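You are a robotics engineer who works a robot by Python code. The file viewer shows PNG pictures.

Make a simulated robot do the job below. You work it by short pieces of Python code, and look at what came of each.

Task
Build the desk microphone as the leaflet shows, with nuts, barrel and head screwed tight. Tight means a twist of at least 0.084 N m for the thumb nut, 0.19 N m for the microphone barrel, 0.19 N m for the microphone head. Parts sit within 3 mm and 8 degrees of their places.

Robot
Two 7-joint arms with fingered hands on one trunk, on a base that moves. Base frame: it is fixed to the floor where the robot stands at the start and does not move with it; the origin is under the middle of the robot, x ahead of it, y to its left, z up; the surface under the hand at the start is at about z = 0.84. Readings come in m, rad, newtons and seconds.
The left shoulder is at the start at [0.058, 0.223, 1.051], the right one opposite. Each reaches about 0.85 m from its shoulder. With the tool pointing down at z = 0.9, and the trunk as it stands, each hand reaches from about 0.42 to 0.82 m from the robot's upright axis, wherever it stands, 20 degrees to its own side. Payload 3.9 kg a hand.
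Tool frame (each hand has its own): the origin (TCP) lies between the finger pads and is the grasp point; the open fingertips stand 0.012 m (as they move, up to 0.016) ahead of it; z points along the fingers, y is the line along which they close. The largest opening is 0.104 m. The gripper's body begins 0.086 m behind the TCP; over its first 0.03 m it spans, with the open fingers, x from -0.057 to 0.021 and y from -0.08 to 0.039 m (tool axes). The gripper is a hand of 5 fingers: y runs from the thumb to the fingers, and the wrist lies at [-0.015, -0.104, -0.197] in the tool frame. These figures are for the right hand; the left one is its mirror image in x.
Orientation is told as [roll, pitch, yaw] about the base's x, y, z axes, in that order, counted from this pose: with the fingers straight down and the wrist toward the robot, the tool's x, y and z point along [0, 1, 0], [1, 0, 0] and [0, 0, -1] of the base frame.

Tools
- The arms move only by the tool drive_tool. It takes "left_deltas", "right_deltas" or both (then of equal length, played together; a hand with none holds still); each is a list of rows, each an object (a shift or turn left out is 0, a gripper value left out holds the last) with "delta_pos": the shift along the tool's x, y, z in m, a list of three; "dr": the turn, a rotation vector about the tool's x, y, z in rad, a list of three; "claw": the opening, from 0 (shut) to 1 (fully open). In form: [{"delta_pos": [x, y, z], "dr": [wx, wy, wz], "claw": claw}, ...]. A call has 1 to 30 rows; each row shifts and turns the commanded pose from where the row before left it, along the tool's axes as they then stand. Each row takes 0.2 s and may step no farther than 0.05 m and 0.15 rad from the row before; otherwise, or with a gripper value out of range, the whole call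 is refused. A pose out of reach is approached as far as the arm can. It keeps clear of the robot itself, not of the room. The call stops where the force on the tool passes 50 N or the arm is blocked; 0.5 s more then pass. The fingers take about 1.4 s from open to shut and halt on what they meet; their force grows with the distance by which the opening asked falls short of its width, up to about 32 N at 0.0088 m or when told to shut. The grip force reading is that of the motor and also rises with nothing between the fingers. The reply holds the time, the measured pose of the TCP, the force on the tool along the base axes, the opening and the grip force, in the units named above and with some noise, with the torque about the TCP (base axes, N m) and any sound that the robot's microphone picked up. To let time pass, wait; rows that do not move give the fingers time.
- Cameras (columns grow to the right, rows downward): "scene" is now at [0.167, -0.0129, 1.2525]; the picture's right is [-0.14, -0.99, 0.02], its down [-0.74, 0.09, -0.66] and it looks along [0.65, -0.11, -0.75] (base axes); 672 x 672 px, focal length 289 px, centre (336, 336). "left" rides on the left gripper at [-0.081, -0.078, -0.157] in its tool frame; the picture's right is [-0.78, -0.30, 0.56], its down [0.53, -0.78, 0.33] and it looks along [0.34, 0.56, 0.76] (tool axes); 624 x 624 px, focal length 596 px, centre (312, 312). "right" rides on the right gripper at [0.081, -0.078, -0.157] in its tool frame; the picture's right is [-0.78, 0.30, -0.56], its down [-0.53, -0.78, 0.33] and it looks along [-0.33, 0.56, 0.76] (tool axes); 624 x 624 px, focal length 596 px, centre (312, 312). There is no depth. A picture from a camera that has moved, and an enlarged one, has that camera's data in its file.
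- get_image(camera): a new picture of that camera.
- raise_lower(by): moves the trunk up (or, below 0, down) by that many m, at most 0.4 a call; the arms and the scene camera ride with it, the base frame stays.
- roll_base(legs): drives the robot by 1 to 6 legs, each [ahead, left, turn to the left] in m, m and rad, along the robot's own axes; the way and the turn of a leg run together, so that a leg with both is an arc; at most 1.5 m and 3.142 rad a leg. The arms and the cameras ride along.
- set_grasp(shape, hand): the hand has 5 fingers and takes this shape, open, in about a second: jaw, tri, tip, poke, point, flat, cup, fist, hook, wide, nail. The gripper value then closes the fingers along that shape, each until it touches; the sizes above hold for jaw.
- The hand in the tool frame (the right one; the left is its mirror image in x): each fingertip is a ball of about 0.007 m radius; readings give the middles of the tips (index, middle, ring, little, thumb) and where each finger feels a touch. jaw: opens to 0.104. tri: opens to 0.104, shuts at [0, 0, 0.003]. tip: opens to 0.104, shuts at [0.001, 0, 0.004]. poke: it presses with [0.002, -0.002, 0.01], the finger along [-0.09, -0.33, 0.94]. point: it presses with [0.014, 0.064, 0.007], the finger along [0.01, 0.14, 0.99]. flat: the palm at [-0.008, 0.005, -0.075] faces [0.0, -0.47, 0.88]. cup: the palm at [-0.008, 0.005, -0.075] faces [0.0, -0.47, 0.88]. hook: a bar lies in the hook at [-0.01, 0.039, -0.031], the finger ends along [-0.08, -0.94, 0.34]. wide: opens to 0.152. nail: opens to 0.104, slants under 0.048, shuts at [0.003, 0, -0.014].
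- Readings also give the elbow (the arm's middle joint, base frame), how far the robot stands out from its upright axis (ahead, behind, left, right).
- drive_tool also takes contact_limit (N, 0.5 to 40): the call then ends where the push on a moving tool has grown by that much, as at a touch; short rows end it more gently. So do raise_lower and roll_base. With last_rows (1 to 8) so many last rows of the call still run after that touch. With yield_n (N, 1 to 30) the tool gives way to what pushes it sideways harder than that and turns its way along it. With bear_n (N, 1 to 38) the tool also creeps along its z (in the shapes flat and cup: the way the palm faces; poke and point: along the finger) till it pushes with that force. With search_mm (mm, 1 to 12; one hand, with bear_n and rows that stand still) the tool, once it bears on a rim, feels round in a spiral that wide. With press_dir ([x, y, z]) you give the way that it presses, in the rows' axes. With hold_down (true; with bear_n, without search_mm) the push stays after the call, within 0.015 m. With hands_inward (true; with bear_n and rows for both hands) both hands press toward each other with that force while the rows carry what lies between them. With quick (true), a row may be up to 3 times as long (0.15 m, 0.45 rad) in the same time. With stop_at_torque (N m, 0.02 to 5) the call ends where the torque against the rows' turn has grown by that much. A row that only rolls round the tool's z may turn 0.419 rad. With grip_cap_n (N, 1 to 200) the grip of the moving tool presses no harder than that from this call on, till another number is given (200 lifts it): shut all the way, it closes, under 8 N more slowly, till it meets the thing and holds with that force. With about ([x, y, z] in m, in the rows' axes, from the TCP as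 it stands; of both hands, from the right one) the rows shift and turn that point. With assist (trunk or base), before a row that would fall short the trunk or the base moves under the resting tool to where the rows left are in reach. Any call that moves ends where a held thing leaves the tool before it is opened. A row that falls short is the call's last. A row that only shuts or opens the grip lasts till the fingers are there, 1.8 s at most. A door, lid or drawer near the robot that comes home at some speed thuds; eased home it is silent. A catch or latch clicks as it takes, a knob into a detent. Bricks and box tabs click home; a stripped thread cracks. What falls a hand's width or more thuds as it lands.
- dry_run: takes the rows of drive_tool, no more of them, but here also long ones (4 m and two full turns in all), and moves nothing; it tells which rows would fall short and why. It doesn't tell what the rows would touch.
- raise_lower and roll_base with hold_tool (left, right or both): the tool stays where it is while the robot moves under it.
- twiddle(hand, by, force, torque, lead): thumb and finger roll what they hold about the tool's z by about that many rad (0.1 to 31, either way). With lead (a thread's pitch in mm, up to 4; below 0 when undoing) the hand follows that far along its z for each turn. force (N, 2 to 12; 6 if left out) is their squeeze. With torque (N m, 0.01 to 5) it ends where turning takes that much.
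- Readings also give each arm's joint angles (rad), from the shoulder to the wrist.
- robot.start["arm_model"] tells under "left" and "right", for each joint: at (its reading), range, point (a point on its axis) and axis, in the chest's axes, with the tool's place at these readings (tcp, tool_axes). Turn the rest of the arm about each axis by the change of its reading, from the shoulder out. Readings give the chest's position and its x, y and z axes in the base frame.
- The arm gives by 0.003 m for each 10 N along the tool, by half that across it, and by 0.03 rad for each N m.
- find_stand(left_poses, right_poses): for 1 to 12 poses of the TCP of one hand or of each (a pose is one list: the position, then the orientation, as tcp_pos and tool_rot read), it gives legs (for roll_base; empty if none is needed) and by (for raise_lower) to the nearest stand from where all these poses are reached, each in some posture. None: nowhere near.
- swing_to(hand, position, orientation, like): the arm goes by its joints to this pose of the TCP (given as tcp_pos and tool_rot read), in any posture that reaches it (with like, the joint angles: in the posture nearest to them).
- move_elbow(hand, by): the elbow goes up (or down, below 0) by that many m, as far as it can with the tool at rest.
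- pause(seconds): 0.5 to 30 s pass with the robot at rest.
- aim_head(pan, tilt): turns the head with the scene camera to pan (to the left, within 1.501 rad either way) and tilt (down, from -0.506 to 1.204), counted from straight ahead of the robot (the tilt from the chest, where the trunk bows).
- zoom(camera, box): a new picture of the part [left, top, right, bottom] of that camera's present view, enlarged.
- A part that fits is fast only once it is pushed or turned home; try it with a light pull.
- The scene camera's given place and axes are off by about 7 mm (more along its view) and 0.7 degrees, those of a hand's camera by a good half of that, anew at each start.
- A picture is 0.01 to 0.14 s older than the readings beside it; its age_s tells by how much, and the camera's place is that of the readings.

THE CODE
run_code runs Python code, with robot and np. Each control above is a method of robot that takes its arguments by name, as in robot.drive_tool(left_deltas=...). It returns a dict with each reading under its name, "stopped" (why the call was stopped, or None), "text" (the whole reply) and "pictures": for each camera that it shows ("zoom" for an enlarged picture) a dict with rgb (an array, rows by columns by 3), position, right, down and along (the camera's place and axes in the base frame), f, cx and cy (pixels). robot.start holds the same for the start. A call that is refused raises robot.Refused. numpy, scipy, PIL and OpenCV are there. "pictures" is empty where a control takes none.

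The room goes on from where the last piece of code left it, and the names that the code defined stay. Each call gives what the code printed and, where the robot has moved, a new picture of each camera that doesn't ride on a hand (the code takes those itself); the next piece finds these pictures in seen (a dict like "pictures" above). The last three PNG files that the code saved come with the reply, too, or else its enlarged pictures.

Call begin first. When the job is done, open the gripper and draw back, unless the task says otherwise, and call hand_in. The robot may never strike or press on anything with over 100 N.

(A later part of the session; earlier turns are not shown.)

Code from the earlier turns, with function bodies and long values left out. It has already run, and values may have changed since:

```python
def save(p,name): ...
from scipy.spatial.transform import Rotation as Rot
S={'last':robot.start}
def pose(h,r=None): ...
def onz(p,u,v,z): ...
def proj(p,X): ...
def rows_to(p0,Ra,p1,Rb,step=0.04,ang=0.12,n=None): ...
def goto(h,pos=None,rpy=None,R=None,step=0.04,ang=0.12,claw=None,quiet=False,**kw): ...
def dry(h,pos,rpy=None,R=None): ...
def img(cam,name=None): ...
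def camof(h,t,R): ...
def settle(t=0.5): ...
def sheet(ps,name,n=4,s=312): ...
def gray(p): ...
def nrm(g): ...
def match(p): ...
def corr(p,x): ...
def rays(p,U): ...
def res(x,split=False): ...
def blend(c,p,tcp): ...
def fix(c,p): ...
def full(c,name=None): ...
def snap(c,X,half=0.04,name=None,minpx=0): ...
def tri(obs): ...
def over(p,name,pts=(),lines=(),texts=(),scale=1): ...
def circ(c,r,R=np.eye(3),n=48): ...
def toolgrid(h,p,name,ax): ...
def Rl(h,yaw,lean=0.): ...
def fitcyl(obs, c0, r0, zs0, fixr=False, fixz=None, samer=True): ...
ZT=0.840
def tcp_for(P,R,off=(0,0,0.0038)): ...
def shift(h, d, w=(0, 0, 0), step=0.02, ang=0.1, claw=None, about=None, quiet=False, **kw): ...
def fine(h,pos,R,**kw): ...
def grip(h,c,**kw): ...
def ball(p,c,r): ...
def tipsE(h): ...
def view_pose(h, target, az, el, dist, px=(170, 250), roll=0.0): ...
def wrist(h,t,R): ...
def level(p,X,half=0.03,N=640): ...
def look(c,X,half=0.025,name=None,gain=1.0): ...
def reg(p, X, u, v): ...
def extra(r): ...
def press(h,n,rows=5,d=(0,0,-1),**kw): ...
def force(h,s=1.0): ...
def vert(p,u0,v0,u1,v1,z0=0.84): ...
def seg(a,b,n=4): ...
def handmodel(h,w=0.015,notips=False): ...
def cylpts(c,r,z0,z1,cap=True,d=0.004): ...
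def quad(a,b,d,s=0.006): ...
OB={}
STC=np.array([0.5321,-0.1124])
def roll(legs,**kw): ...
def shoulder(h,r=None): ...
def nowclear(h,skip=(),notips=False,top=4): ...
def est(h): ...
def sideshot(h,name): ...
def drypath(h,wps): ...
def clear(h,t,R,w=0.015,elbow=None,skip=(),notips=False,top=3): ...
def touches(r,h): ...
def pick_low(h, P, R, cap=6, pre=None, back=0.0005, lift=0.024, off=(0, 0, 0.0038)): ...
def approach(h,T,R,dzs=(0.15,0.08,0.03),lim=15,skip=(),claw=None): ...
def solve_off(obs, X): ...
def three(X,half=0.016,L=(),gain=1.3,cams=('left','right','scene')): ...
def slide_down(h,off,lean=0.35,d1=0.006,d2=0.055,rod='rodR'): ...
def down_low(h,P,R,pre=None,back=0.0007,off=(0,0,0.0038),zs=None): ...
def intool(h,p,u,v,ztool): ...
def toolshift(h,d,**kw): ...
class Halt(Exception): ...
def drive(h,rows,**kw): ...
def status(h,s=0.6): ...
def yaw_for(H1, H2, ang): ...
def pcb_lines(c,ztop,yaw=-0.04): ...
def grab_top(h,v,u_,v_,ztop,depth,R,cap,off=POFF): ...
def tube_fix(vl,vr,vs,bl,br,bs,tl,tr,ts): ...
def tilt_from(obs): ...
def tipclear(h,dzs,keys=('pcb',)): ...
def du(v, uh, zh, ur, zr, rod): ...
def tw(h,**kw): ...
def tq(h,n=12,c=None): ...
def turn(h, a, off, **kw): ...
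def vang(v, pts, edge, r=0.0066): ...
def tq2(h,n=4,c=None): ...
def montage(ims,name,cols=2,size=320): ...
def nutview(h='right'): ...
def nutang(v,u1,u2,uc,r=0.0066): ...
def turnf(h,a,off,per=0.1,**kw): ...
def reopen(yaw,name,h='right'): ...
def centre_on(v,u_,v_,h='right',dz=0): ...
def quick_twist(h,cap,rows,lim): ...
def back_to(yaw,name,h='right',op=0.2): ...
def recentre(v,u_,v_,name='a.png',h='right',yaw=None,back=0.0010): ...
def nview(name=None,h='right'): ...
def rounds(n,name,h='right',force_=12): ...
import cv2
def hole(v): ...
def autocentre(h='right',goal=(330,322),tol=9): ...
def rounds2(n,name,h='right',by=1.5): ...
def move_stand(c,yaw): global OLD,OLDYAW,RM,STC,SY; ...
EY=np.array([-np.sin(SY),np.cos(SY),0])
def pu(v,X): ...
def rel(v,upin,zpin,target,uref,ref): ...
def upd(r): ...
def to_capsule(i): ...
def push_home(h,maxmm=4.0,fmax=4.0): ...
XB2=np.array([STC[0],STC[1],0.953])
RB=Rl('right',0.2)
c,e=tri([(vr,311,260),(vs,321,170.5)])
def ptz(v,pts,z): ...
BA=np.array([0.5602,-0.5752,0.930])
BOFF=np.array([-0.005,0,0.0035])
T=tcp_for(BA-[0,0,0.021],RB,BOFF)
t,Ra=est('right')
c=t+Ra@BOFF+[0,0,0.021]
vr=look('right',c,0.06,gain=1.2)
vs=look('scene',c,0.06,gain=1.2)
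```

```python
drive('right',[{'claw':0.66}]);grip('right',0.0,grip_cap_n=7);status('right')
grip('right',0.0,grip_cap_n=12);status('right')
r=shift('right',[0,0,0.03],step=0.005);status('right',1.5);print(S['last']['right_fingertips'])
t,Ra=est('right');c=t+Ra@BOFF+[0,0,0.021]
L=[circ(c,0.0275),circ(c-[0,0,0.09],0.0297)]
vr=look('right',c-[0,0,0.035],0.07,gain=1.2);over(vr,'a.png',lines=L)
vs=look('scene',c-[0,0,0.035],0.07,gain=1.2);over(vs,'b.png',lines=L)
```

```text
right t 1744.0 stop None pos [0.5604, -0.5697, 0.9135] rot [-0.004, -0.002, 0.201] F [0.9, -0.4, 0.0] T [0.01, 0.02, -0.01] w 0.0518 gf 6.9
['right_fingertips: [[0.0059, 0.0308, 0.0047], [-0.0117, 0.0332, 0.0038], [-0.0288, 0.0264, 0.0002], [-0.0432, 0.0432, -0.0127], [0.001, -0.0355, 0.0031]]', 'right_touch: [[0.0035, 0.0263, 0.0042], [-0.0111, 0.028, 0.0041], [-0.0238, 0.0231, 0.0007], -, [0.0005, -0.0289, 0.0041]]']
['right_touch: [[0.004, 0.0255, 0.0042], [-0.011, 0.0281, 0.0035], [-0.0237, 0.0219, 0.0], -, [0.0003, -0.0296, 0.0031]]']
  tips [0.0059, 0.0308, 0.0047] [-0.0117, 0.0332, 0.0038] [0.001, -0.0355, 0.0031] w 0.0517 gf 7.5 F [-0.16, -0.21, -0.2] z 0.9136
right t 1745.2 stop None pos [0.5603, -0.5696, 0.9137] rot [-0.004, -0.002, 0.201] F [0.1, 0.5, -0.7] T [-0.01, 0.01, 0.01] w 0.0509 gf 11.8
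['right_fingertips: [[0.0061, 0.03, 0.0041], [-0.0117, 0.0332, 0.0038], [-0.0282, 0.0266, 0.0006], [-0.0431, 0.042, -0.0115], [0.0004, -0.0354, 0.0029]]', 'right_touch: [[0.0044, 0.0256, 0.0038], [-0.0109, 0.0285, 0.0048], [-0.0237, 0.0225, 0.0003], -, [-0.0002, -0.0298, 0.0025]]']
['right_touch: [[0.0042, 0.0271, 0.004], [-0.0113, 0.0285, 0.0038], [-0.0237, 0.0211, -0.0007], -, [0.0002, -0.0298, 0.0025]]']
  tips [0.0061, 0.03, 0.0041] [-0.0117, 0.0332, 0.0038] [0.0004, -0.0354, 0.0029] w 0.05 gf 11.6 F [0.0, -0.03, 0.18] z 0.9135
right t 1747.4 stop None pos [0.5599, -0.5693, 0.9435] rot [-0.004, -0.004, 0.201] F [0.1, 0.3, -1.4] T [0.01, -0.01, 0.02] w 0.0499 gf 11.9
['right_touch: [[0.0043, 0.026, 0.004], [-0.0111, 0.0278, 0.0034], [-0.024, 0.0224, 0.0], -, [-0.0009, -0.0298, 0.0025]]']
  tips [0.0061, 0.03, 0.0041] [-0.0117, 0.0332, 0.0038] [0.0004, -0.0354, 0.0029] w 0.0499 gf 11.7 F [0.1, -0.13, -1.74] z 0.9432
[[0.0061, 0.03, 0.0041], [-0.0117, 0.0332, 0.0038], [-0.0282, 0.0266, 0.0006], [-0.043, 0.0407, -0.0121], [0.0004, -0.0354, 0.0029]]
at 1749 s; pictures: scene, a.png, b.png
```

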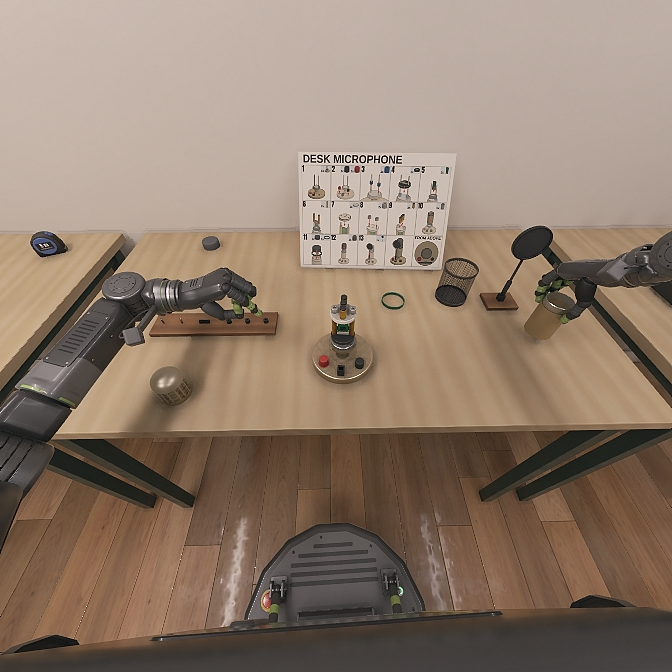

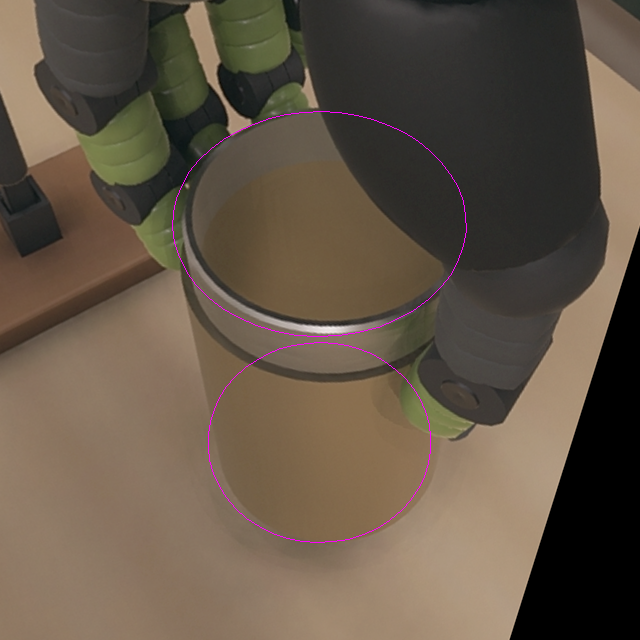

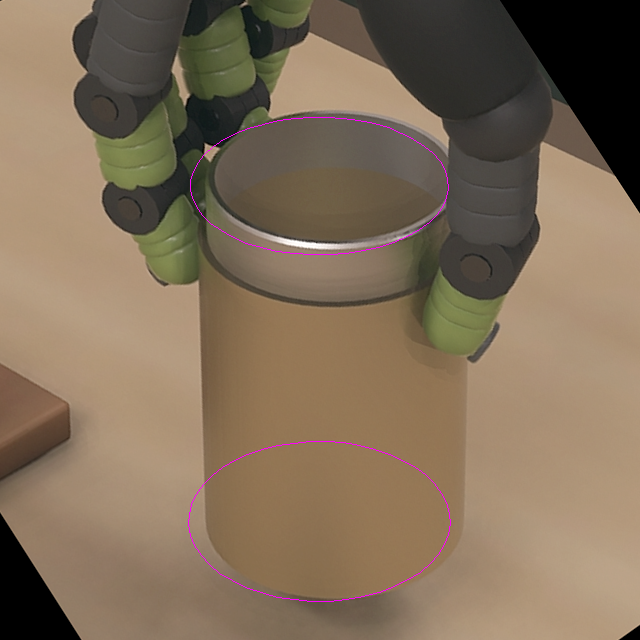

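```python
import datetime, inspect
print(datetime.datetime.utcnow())
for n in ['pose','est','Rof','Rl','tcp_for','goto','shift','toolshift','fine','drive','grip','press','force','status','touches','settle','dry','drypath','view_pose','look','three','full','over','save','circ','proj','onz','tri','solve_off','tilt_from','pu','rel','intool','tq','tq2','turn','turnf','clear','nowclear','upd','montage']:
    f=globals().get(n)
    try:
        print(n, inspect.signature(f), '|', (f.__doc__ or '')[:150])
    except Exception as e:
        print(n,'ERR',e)
print(list(OB.keys()))
status()
```

```text
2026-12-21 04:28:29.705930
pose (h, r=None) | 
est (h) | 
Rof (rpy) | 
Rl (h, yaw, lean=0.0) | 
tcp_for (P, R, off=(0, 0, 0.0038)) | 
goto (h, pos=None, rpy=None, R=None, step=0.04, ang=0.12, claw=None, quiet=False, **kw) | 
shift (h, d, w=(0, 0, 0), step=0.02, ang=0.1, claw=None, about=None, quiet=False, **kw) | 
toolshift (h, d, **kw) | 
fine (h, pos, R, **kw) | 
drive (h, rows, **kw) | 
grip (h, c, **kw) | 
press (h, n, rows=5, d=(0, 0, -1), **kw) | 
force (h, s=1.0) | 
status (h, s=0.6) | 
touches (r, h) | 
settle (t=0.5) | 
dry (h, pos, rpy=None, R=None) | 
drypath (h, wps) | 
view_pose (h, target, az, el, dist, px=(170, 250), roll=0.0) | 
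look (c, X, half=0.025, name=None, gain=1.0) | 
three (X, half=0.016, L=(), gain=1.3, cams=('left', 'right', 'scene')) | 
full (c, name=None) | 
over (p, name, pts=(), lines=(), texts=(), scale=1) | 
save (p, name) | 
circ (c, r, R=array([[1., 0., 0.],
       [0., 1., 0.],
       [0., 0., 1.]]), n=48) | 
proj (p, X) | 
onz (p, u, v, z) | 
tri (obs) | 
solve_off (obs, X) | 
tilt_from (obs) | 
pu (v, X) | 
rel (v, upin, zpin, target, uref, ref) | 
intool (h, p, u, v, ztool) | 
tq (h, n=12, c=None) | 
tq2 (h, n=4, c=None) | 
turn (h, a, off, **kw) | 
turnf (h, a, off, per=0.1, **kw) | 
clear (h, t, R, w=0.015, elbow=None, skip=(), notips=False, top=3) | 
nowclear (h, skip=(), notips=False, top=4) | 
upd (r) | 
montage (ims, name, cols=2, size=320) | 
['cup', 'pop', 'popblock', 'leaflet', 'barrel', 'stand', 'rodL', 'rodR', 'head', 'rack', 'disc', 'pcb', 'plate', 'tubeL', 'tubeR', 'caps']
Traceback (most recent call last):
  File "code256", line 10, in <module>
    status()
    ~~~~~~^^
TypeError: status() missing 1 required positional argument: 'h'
at 1749 s; pictures: none, as the robot has not moved
```

```python
print(status('right'))
print(pose('right')); print(pose('left'))
print(OB['barrel'],OB['stand'],OB['caps'],OB['pop'],OB['cup'],OB['head'])
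full('scene','s.png'); full('right','r.png'); full('left','l.png')
```

```text
['right_touch: [[0.0039, 0.0265, 0.0043], [-0.0101, 0.0276, 0.0035], [-0.0233, 0.0224, -0.0001], -, [-0.0006, -0.0305, 0.0023]]']
  tips [0.0061, 0.03, 0.0041] [-0.0117, 0.0332, 0.0038] [0.0004, -0.0354, 0.0029] w 0.0499 gf 12.2 F [-0.15, -0.14, -1.63] z 0.9432
None
(array([ 0.5599, -0.5693,  0.9432]), array([[-0.1996,  0.9799,  0.0028],
       [ 0.9799,  0.1996, -0.0035],
       [-0.004 ,  0.002 , -1.    ]]))
(array([0.5635, 0.0483, 0.961 ]), array([[ 0.9971,  0.0578,  0.049 ],
       [ 0.0749, -0.6567, -0.7504],
       [-0.0112,  0.7519, -0.6591]]))
[[ 0.592  -0.579   0.84  ]
 [ 0.5917 -0.575   0.84  ]
 [ 0.5909 -0.571   0.84  ]
 ...
 [ 0.5899 -0.5869  0.93  ]
 [ 0.5907 -0.583   0.93  ]
 [ 0.591  -0.579   0.93  ]] [[ 0.5911 -0.1269  0.84  ]
 [ 0.5914 -0.1228  0.84  ]
 [ 0.5914 -0.1188  0.84  ]
 ...
 [ 0.4941 -0.1613  0.876 ]
 [ 0.4973 -0.1587  0.876 ]
 [ 0.4987 -0.1548  0.876 ]] [[ 0.5168 -0.1183  0.9875]
 [ 0.5154 -0.1144  0.9875]
 [ 0.5118 -0.1124  0.9875]
 ...
 [ 0.5209 -0.1407  0.9985]
 [ 0.5249 -0.1407  0.9985]
 [ 0.5269 -0.1372  0.9985]] [[ 0.679  -0.544   1.014 ]
 [ 0.679  -0.544   1.0147]
 [ 0.679  -0.5442  1.0153]
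 ...
 [ 0.682  -0.5525  0.97  ]
 [ 0.686  -0.5525  0.97  ]
 [ 0.688  -0.549   0.97  ]] [[ 0.764  -0.4335  0.84  ]
 [ 0.7638 -0.4295  0.84  ]
 [ 0.7632 -0.4256  0.84  ]
 ...
 [ 0.7612 -0.4414  0.931 ]
 [ 0.7618 -0.4375  0.931 ]
 [ 0.762  -0.4335  0.931 ]] [[0.493  0.228  0.84  ]
 [0.4927 0.232  0.84  ]
 [0.4919 0.236  0.84  ]
 ...
 [0.4889 0.2201 0.92  ]
 [0.4897 0.224  0.92  ]
 [0.49   0.228  0.92  ]]
at 1749 s; pictures: scene, s.png, r.png, l.png
```

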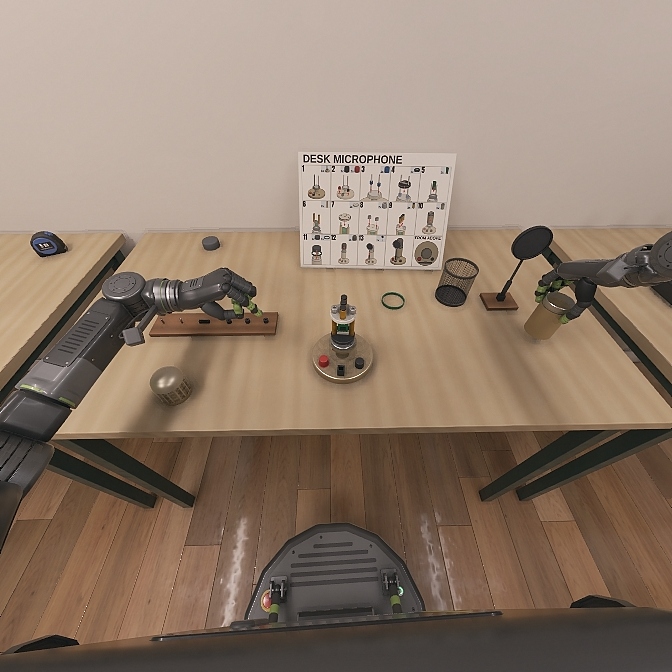

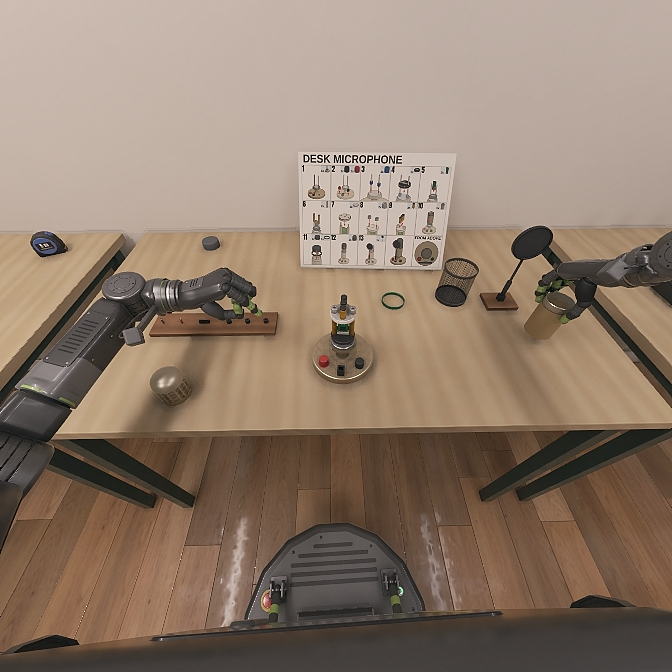

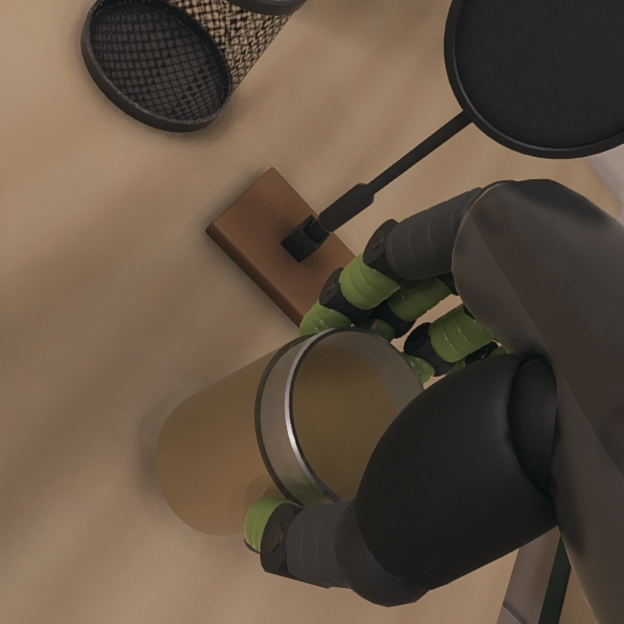

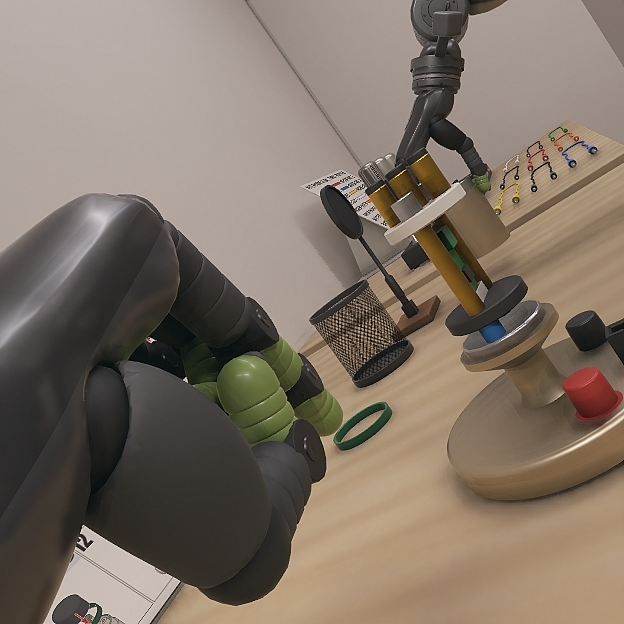

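```python
r=robot.zoom(camera='scene',box=[385,195,455,265]); from PIL import Image
Image.fromarray(r['pictures']['zoom']['rgb']).save('z1.png')
r=robot.zoom(camera='scene',box=[298,205,388,275]); Image.fromarray(r['pictures']['zoom']['rgb']).save('z2.png')
```

```text
at 1749 s; pictures: z1.png, z2.png
```

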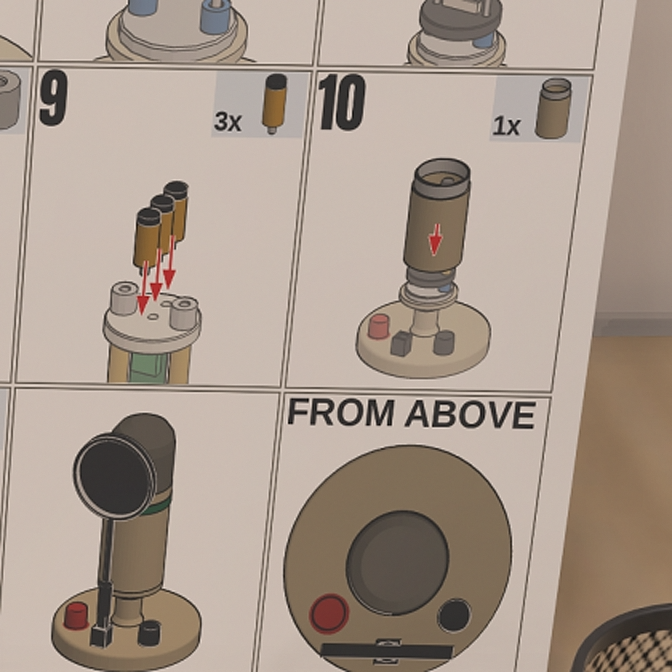

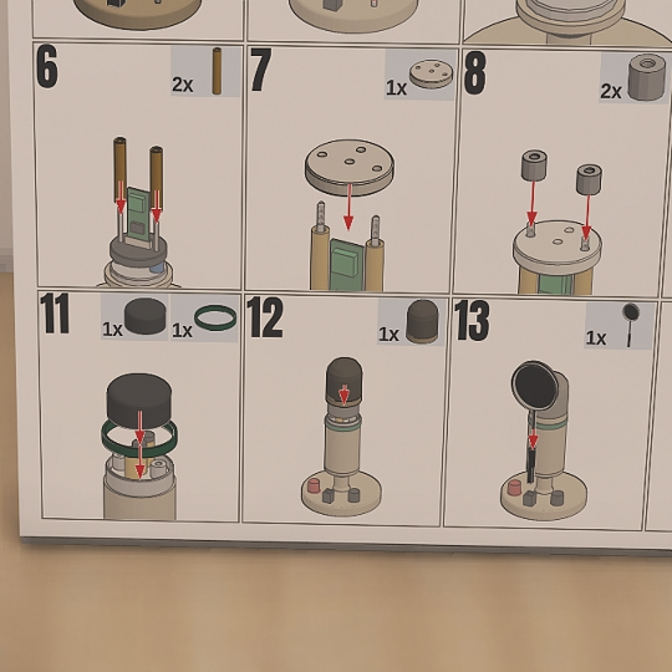

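```python
OB.pop('barrel',None)
t,R=pose('right')
wps=[t+[-0.02,0,0.04],t+[-0.04,0.02,0.17],np.array([0.52,-0.35,1.115]),np.array([STC[0],STC[1]-0.07,1.115])]
for w in wps: print(w.round(3),clear('right',w,RB,w=0.06))
print(drypath('right',[(w,RB) for w in wps]))
```

```text
[ 0.54  -0.569  0.983] [(88, 'pop'), (140, 'popblock'), (150, 'cup')]
[ 0.52  -0.549  1.113] [(123, 'pop'), (227, 'cup'), (266, 'popblock')]
[ 0.52  -0.35   1.115] [(200, 'pop'), (222, 'caps'), (223, 'cup')]
[ 0.525 -0.191  1.115] [(105, 'caps'), (120, 'rodR'), (124, 'plate')]
every row is in reach
None
at 1749 s; pictures: scene
```

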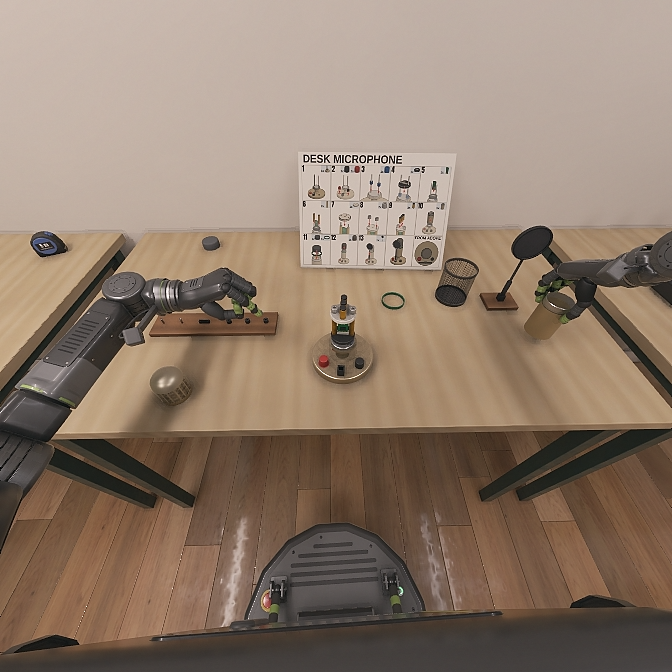

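```python
goto('right',wps[0],R=RB,step=0.012)
goto('right',wps[1],R=RB,step=0.02)
RB1=Rl('right',0.9)
goto('right',[0.52,-0.30,1.115],R=RB1,step=0.02,ang=0.06)
status('right')
for yw in [1.5,1.2,0.9,0.6]:
    Rr=Rl('right',yw);print(yw)
    drypath('right',[(tcp_for([*STC,1.105],Rr,BOFF),Rr),(tcp_for([*STC,0.968],Rr,BOFF),Rr)])
full('right','r.png')
```

```text
right t 1750.7 stop None pos [0.5406, -0.5687, 0.9829] rot [-0.002, -0.002, 0.201] F [-0.2, -0.2, -2.1] T [0.06, -0.01, 0.02] w 0.0499 gf 11.8
right t 1752.6 stop None pos [0.5202, -0.5496, 1.114] rot [0.002, 0.009, 0.2] F [-0.4, -0.5, -2.0] T [0.02, -0.01, 0.0] w 0.0495 gf 12.2
right t 1756.4 stop None pos [0.5203, -0.2989, 1.1148] rot [-0.001, -0.002, 0.896] F [-0.1, 0.5, -1.7] T [0.02, 0.0, 0.0] w 0.0494 gf 12.4
['right_touch: [[0.0055, 0.0268, 0.0045], [-0.0097, 0.0277, 0.0047], [-0.0239, 0.0232, 0.0004], -, [0.0004, -0.0298, 0.0033]]']
  tips [0.0061, 0.03, 0.0041] [-0.0117, 0.0332, 0.0038] [0.0004, -0.0354, 0.0029] w 0.0494 gf 12.7 F [0.12, -0.11, -1.59] z 1.1148
1.5
every row is in reach
1.2
every row is in reach
0.9
every row is in reach
0.6
every row is in reach
at 1757 s; pictures: scene, r.png
```

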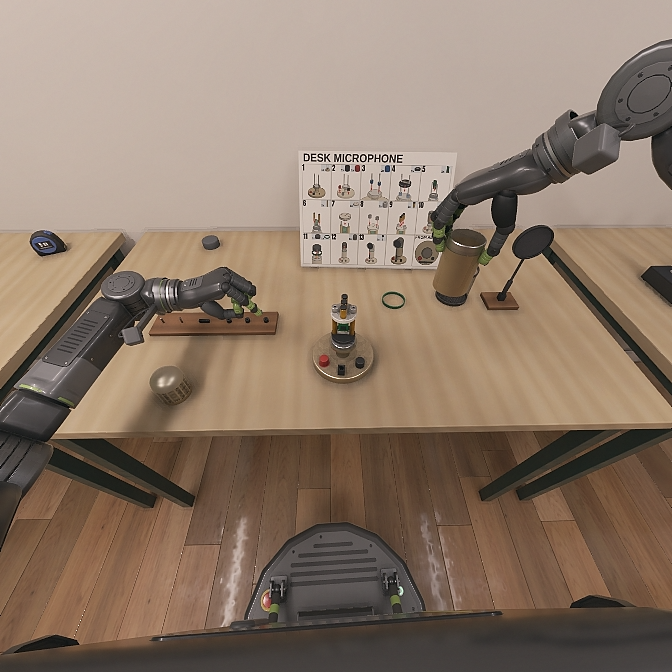

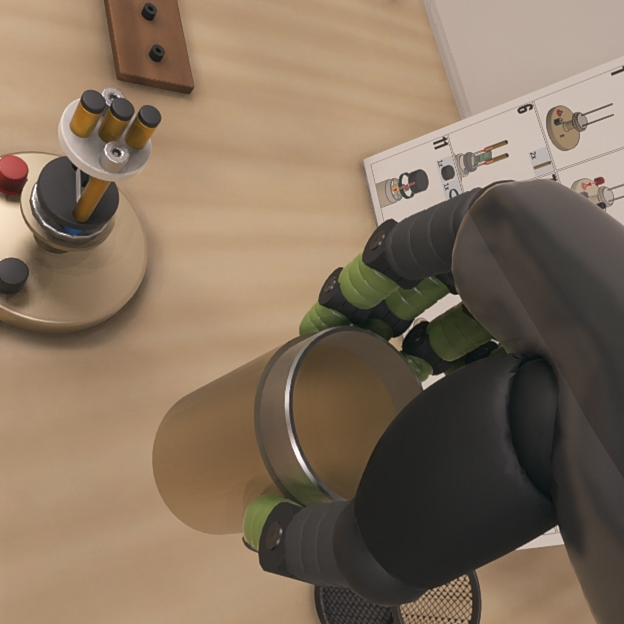

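```python
RB1=Rl('right',1.2)
goto('right',tcp_for([STC[0],STC[1],1.112],RB1,BOFF),R=RB1,step=0.015,ang=0.05)
X=np.array([*STC,1.035])
V=three(X,half=0.085,cams=('left','scene','right'))
print(pose('right'))
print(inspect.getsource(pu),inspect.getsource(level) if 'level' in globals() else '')
```

```text
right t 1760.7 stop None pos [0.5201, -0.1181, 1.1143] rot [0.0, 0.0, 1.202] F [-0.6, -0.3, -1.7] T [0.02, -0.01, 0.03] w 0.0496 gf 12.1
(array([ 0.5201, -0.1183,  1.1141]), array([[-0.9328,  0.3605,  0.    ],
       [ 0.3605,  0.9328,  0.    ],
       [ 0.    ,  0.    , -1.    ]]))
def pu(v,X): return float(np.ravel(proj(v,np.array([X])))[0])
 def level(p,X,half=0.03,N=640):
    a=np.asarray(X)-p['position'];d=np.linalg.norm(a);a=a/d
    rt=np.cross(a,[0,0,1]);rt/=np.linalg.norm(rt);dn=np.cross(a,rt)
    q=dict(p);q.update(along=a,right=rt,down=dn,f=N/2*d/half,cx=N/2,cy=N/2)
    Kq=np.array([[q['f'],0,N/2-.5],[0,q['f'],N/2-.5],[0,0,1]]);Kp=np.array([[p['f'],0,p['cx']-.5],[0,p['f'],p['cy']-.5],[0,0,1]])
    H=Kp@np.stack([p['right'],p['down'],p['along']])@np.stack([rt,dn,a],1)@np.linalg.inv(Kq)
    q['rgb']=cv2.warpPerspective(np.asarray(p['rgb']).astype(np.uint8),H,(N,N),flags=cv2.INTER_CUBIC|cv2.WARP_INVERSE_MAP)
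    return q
at 1761 s; pictures: scene, a.png, b.png, c.png
```

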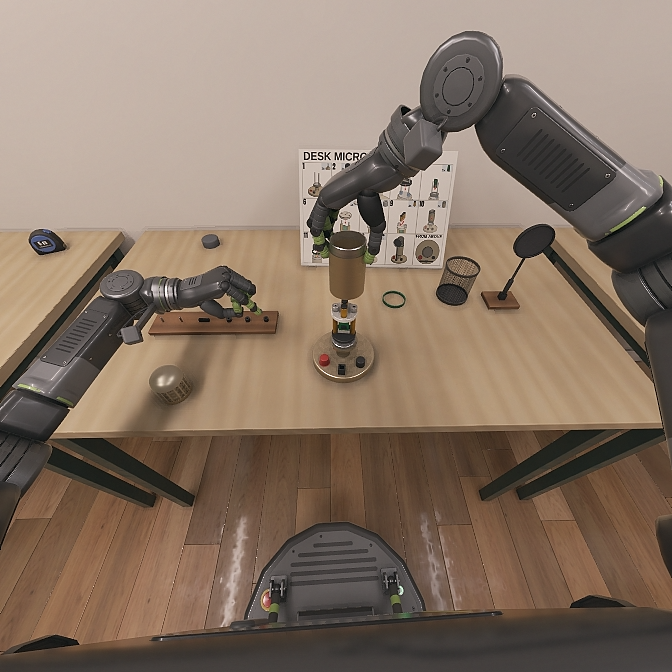

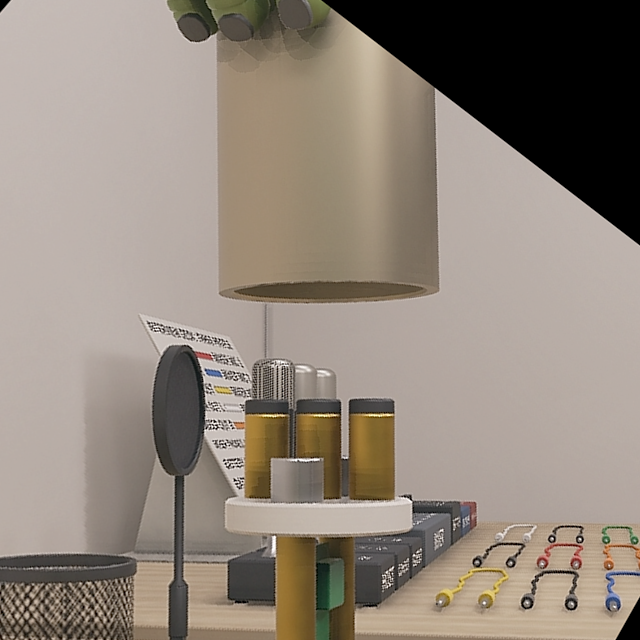

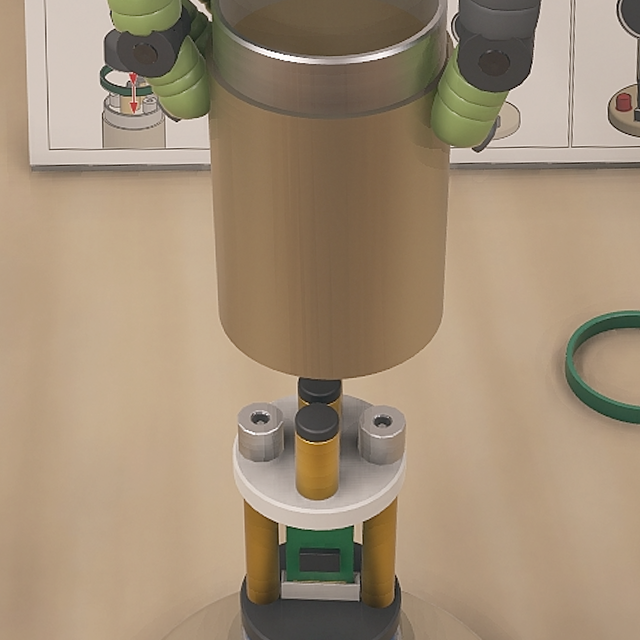

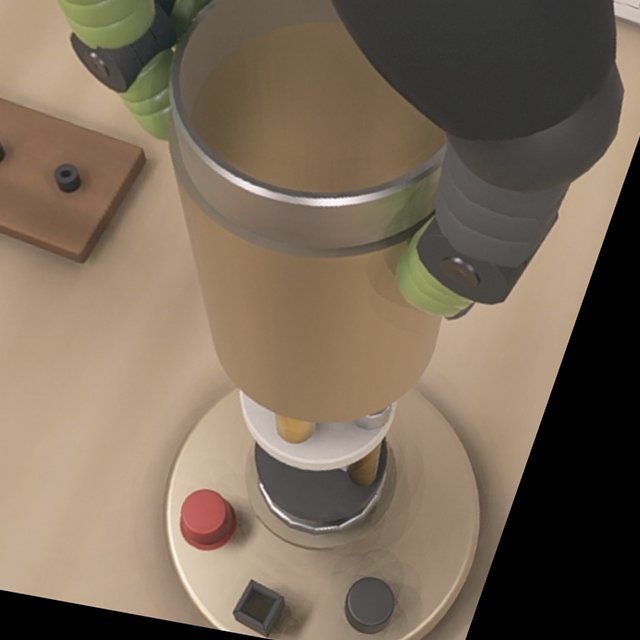

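```python
o=solve_off([(V[0],10),(V[1],10.5)],X)
shift('right',[-o[0],-o[1],-0.018],step=0.006)
X=np.array([*STC,1.01])
V=three(X,half=0.075,cams=('left','scene','right'))
def edge(v,y0,y1,x0,x1,ch=None):
    im=v['rgb'][y0:y1].astype(float).mean(0)
    g=np.linalg.norm(np.gradient(cv2.GaussianBlur(im[None],(0,0),1.0)[0],axis=0),axis=1)
    i=x0+int(np.argmax(g[x0:x1]));a,b,c=g[i-1:i+2]
    return i+0.5*(a-c)/(a-2*b+c)+0.5
```

```text
offset mm [-2.25 -2.58] resid [0. 0.]
right t 1762.3 stop None pos [0.5218, -0.1159, 1.0972] rot [0.0, 0.0, 1.202] F [1.5, 0.9, -2.2] T [0.03, -0.01, 0.01] w 0.0496 gf 12.3
at 1763 s; pictures: scene, a.png, b.png, c.png
```

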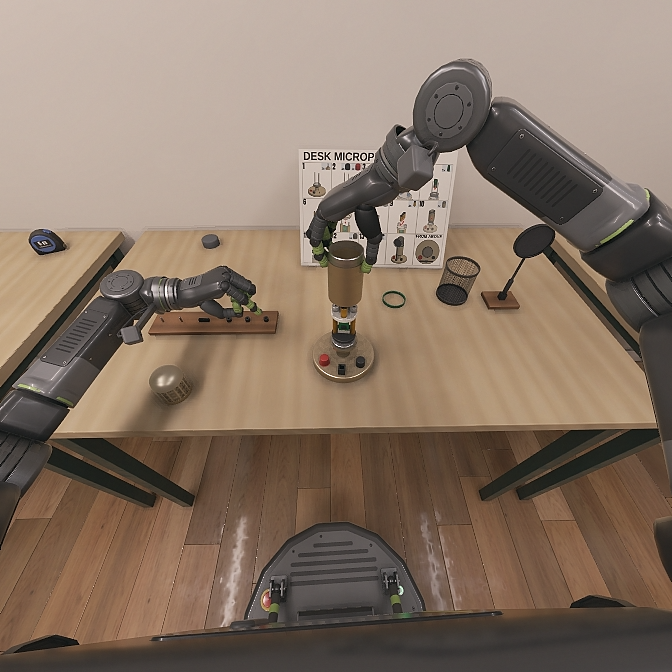

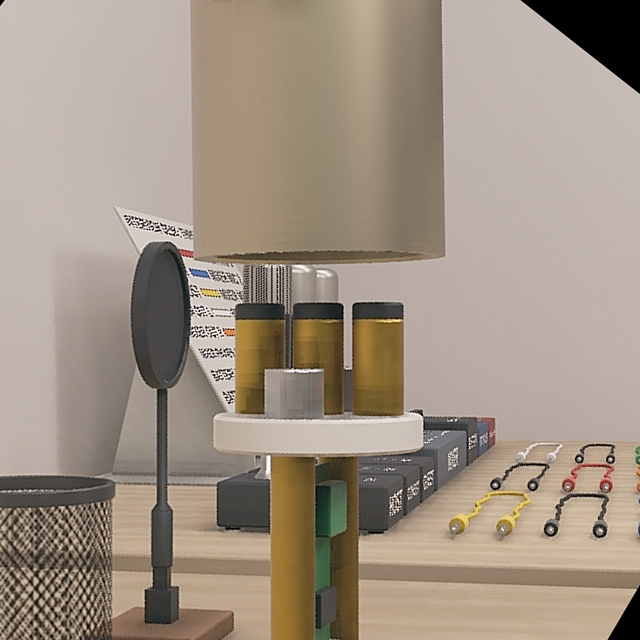

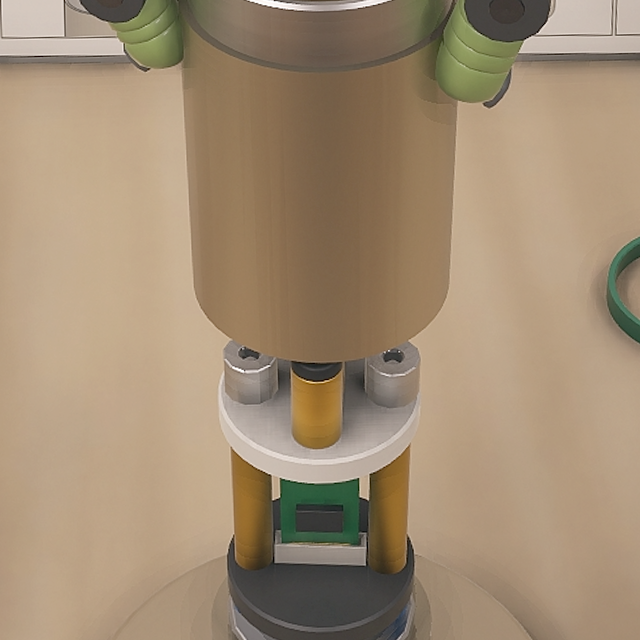

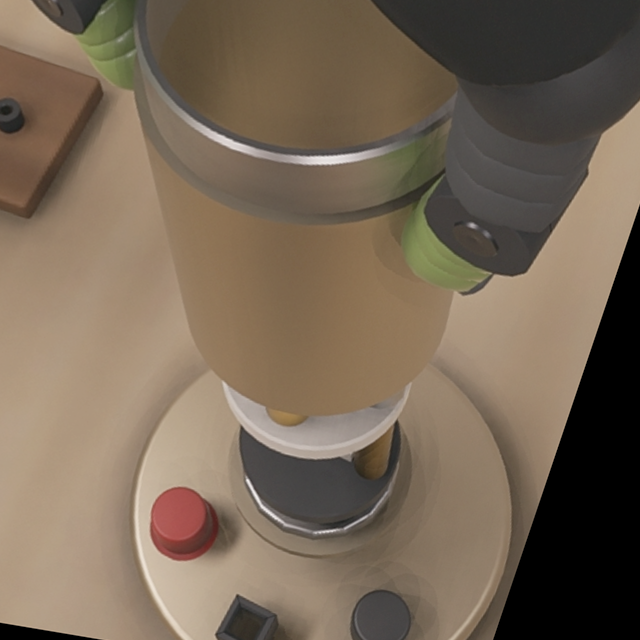

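```python
a,b,c=V
def mid(v,y,l,r,h=8,w=6):
    e1=edge(v,y-h,y+h,l-w,l+w);e2=edge(v,y-h,y+h,r-w,r+w);print('  y',y,round(e1,1),round(e2,1),'mid',round((e1+e2)/2,2),'w',round(e2-e1,1));return (e1+e2)/2
print('left');[mid(a,y,192,444) for y in (20,70,130,190,235)];mid(a,434,213,424)
[mid(a,y,271,314,w=4) for y in (475,520,570,620)]
print('scene');[mid(b,y,int(184+(y-100)*10/190),int(457-(y-100)*8/190),h=4) for y in (120,160,200,240,275)];mid(b,412,218,421,h=5);[mid(b,y,l,r,h=4,w=4) for y,l,r in ((470,231,409),(500,233,408),(530,235,406))];mid(b,570,228,414,h=5)
print('right');[mid(c,y,int(150+(y-160)*37/160),int(452-(y-290)*0.18),h=3,w=8) for y in (300,315)];mid(c,385,224,410,h=2);mid(c,460,239,400,h=4);mid(c,510,133,512,h=5)
print(pose('right'))
```

```text
left
  y 20 190.5 441.8 mid 316.17 w 251.3
  y 70 191.2 442.6 mid 316.9 w 251.4
  y 130 191.9 443.5 mid 317.7 w 251.6
  y 190 192.7 444.4 mid 318.55 w 251.7
  y 235 193.7 445.0 mid 319.37 w 251.3
  y 434 213.4 423.3 mid 318.34 w 209.9
  y 475 270.8 315.6 mid 293.18 w 44.8
  y 520 270.0 315.5 mid 292.75 w 45.5
  y 570 272.1 314.7 mid 293.4 w 42.5
  y 620 270.9 315.6 mid 293.29 w 44.7
scene
  y 120 184.5 456.6 mid 320.54 w 272.2
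  y 160 186.6 455.0 mid 320.79 w 268.4
  y 200 188.9 452.9 mid 320.9 w 264.1
  y 240 191.2 451.1 mid 321.17 w 259.9
  y 275 193.3 449.5 mid 321.41 w 256.3
  y 412 219.0 420.5 mid 319.76 w 201.5
  y 470 231.8 409.3 mid 320.58 w 177.5
  y 500 233.3 408.1 mid 320.69 w 174.8
  y 530 234.4 407.0 mid 320.66 w 172.6
  y 570 227.5 414.2 mid 320.87 w 186.7
right
  y 300 182.5 452.2 mid 317.35 w 269.8
  y 315 186.2 448.8 mid 317.49 w 262.5
  y 385 227.2 407.7 mid 317.46 w 180.4
  y 460 241.7 397.3 mid 319.49 w 155.6
  y 510 134.5 511.5 mid 323.05 w 377.0
(array([ 0.5218, -0.116 ,  1.0973]), array([[-0.9328,  0.3605,  0.    ],
       [ 0.3605,  0.9328,  0.    ],
       [ 0.    ,  0.    , -1.    ]]))
at 1763 s; pictures: none, as the robot has not moved
```

```python
tl=tilt_from([(a,-0.0145),(b,-0.0004)])
o=solve_off([(a,1.3),(b,2.4)],X)
w=np.cross([tl[0],tl[1],1],[0,0,1])
shift('right',[-o[0],-o[1],0],w=w,about=[*STC,1.025])
settle()
shift('right',[0,0,-0.018],step=0.003,contact_limit=2.5)
X=np.array([*STC,1.0])
V=three(X,half=0.075,cams=('left','scene'));a,b=V
print('left');[mid(a,y,192,444) for y in (20,70,130,190,235,275)];mid(a,392,213,424)
print('scene');[mid(b,y,int(184+(y-100)*10/190),int(457-(y-100)*8/190),h=4) for y in (140,180,220,260,295)];mid(b,378,217,421,h=5);mid(b,540,227,414,h=5)
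print(pose('right'))
```

```text
tilt [ 0.0149 -0.0011] [0. 0.]
offset mm [-0.22 -0.54] resid [0. 0.]
right t 1763.3 stop None pos [0.5211, -0.1165, 1.0974] rot [-0.017, -0.005, 1.203] F [0.5, -0.2, -0.9] T [0.01, 0.01, 0.0] w 0.0499 gf 11.6
right t 1765.3 stop None pos [0.5205, -0.1171, 1.0786] rot [-0.017, -0.005, 1.203] F [-0.5, -0.2, -1.9] T [0.01, 0.02, -0.02] w 0.05 gf 11.8
left
  y 20 189.6 442.3 mid 315.95 w 252.8
  y 70 189.8 442.7 mid 316.25 w 252.9
  y 130 190.3 443.1 mid 316.71 w 252.8
  y 190 190.6 443.5 mid 317.06 w 252.8
  y 235 187.3 443.9 mid 315.58 w 256.6
  y 275 190.5 444.1 mid 317.3 w 253.7
  y 392 213.8 423.3 mid 318.56 w 209.5
scene
  y 140 184.3 454.6 mid 319.46 w 270.3
  y 180 186.0 452.2 mid 319.1 w 266.2
  y 220 187.5 449.5 mid 318.51 w 262.1
  y 260 188.8 446.9 mid 317.85 w 258.1
  y 295 190.3 444.7 mid 317.51 w 254.3
  y 378 217.6 416.2 mid 316.87 w 198.6
  y 540 226.9 415.7 mid 321.29 w 188.7
(array([ 0.5203, -0.1171,  1.0787]), array([[-0.933 ,  0.3596,  0.0177],
       [ 0.3596,  0.9331, -0.0014],
       [-0.017 ,  0.005 , -0.9998]]))
at 1766 s; pictures: scene, a.png, b.png
```

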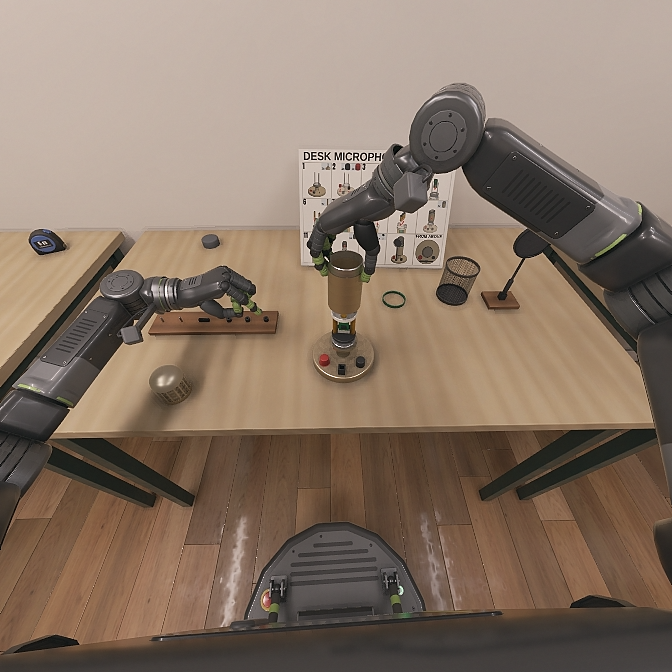

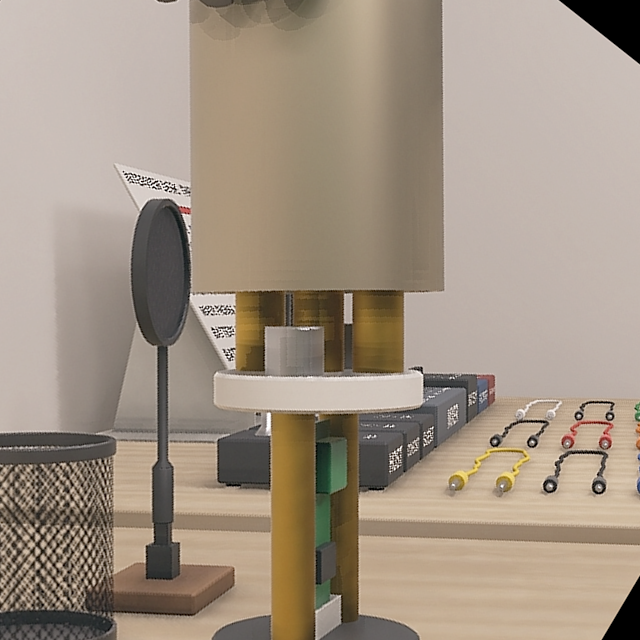

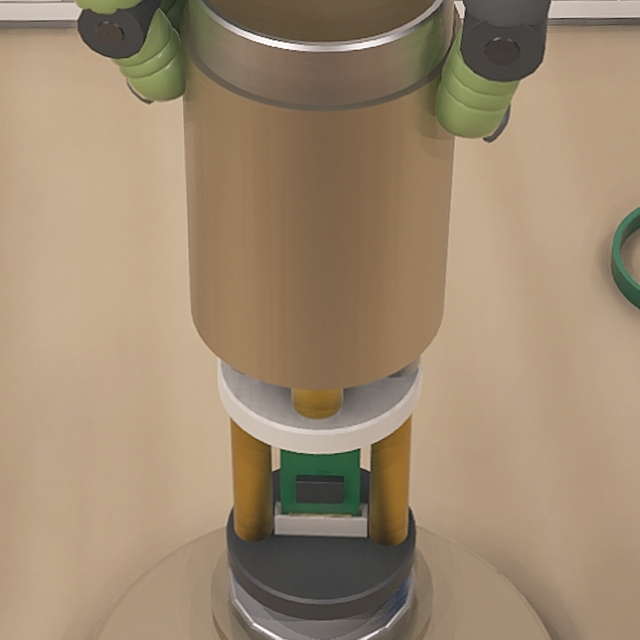

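```python
tl=tilt_from([(a,-0.004),(b,0.011)])
o=solve_off([(a,-1.0),(b,-2.0)],X)
w=np.cross([tl[0],tl[1],1],[0,0,1])
shift('right',[-o[0],-o[1],0],w=w,about=[*STC,1.006])
shift('right',[0,0,-0.014],step=0.003,contact_limit=2.5)
X=np.array([*STC,0.99])
V=three(X,half=0.075,cams=('left','scene'));a,b=V
print('left');[mid(a,y,191,444,w=4) for y in (40,90,140,190,240,290)];mid(a,350,213,424)
print('scene');[mid(b,y,int(184+(y-140)*7/155),int(455-(y-140)*10/155),h=4) for y in (160,200,240,280,310)];mid(b,505,226,415,h=5)
print(pose('right'))
```

```text
tilt [ 0.0061 -0.0117] [-0.  0.]
offset mm [0.16 0.46] resid [0. 0.]
right t 1766.3 stop None pos [0.5206, -0.1148, 1.079] rot [-0.026, 0.001, 1.202] F [0.0, 0.8, -1.0] T [-0.03, 0.03, 0.04] w 0.05 gf 11.8
right t 1767.7 stop None pos [0.52, -0.1153, 1.0644] rot [-0.026, 0.003, 1.202] F [0.5, -0.2, -0.9] T [0.01, 0.02, 0.01] w 0.05 gf 12.0
left
  y 40 192.7 447.6 mid 320.15 w 254.8
  y 90 193.3 447.8 mid 320.51 w 254.5
  y 140 193.8 448.0 mid 320.94 w 254.2
  y 190 186.5 448.5 mid 317.52 w 262.0
  y 240 190.8 450.3 mid 320.55 w 259.5
  y 290 195.0 422.0 mid 308.53 w 227.0
  y 350 213.9 423.4 mid 318.64 w 209.5
scene
  y 160 182.0 450.7 mid 316.31 w 268.7
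  y 200 184.1 448.8 mid 316.44 w 264.8
  y 240 185.7 446.5 mid 316.12 w 260.8
  y 280 187.7 444.2 mid 315.94 w 256.6
  y 310 188.9 442.4 mid 315.65 w 253.5
  y 505 225.2 417.1 mid 321.16 w 191.9
(array([ 0.5198, -0.1153,  1.0647]), array([[-0.9325,  0.3605,  0.0232],
       [ 0.3603,  0.9328, -0.0122],
       [-0.026 , -0.003 , -0.9997]]))
at 1768 s; pictures: scene, a.png, b.png
```

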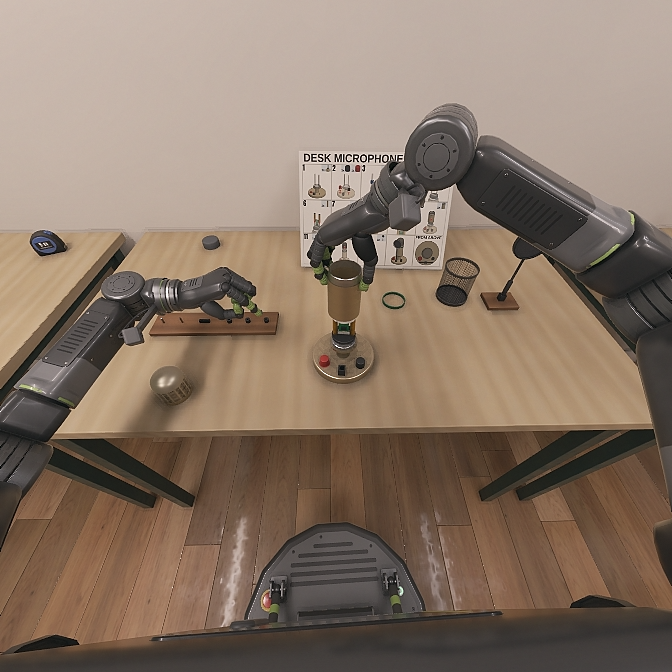

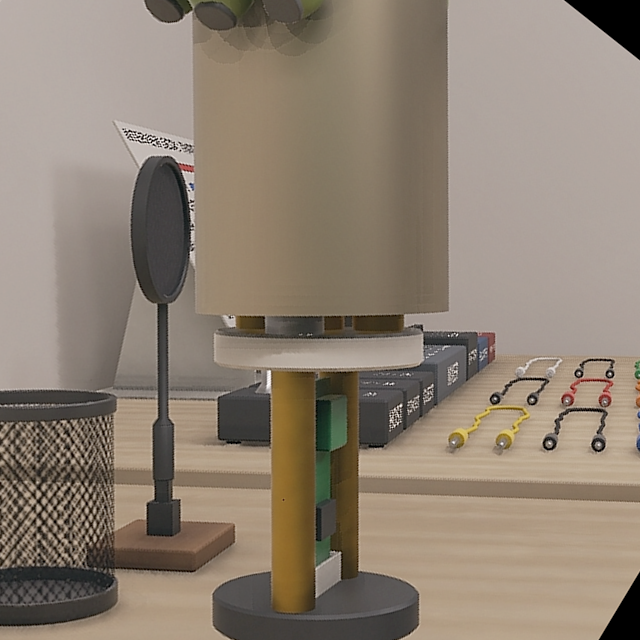

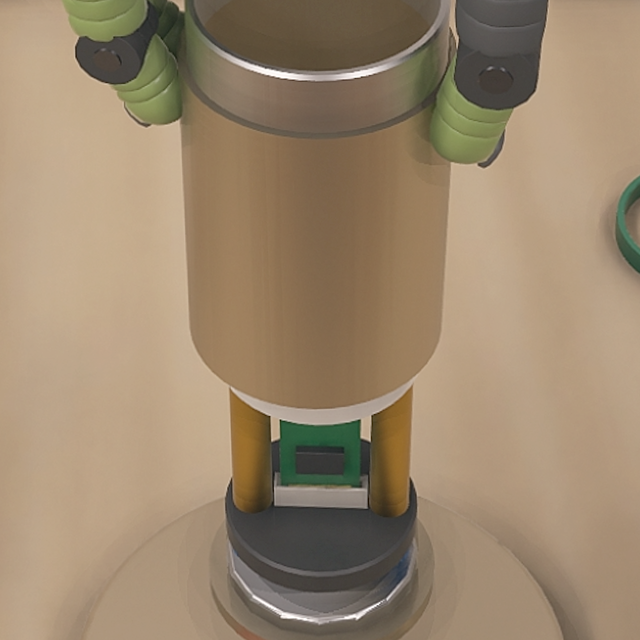

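```python
o=solve_off([(a,3.3),(b,-4.0)],X)
shift('right',[-o[0]*0.85,-o[1]*0.85,0])
def meas():
    global a,b,V
    V=three(X,half=0.075,cams=('left','scene'));a,b=V
    print('left');[mid(a,y,192,445,w=6) for y in (40,90,140,305)];mid(a,350,213,424)
    print('scene');[mid(b,y,int(185+(y-140)*7/155),int(455-(y-140)*10/155),h=4) for y in (160,240,310)];mid(b,505,226,415,h=5)
    print(pose('right')[0])
meas()
```

```text
offset mm [-0.97  1.04] resid [-0. -0.]
right t 1768.6 stop None pos [0.5213, -0.1178, 1.0662] rot [-0.026, 0.004, 1.202] F [0.2, 0.4, -1.4] T [0.0, 0.0, 0.01] w 0.05 gf 11.6
left
  y 40 189.1 442.7 mid 315.91 w 253.6
  y 90 189.6 443.0 mid 316.34 w 253.4
  y 140 190.3 443.3 mid 316.81 w 253.1
  y 305 191.7 444.1 mid 317.92 w 252.4
  y 350 213.8 423.2 mid 318.46 w 209.4
scene
  y 160 188.5 456.7 mid 322.63 w 268.2
  y 240 192.0 452.1 mid 322.06 w 260.1
  y 310 195.2 447.8 mid 321.51 w 252.6
  y 505 225.3 417.1 mid 321.2 w 191.9
[ 0.5213 -0.1178  1.0661]
at 1769 s; pictures: scene, a.png, b.png
```

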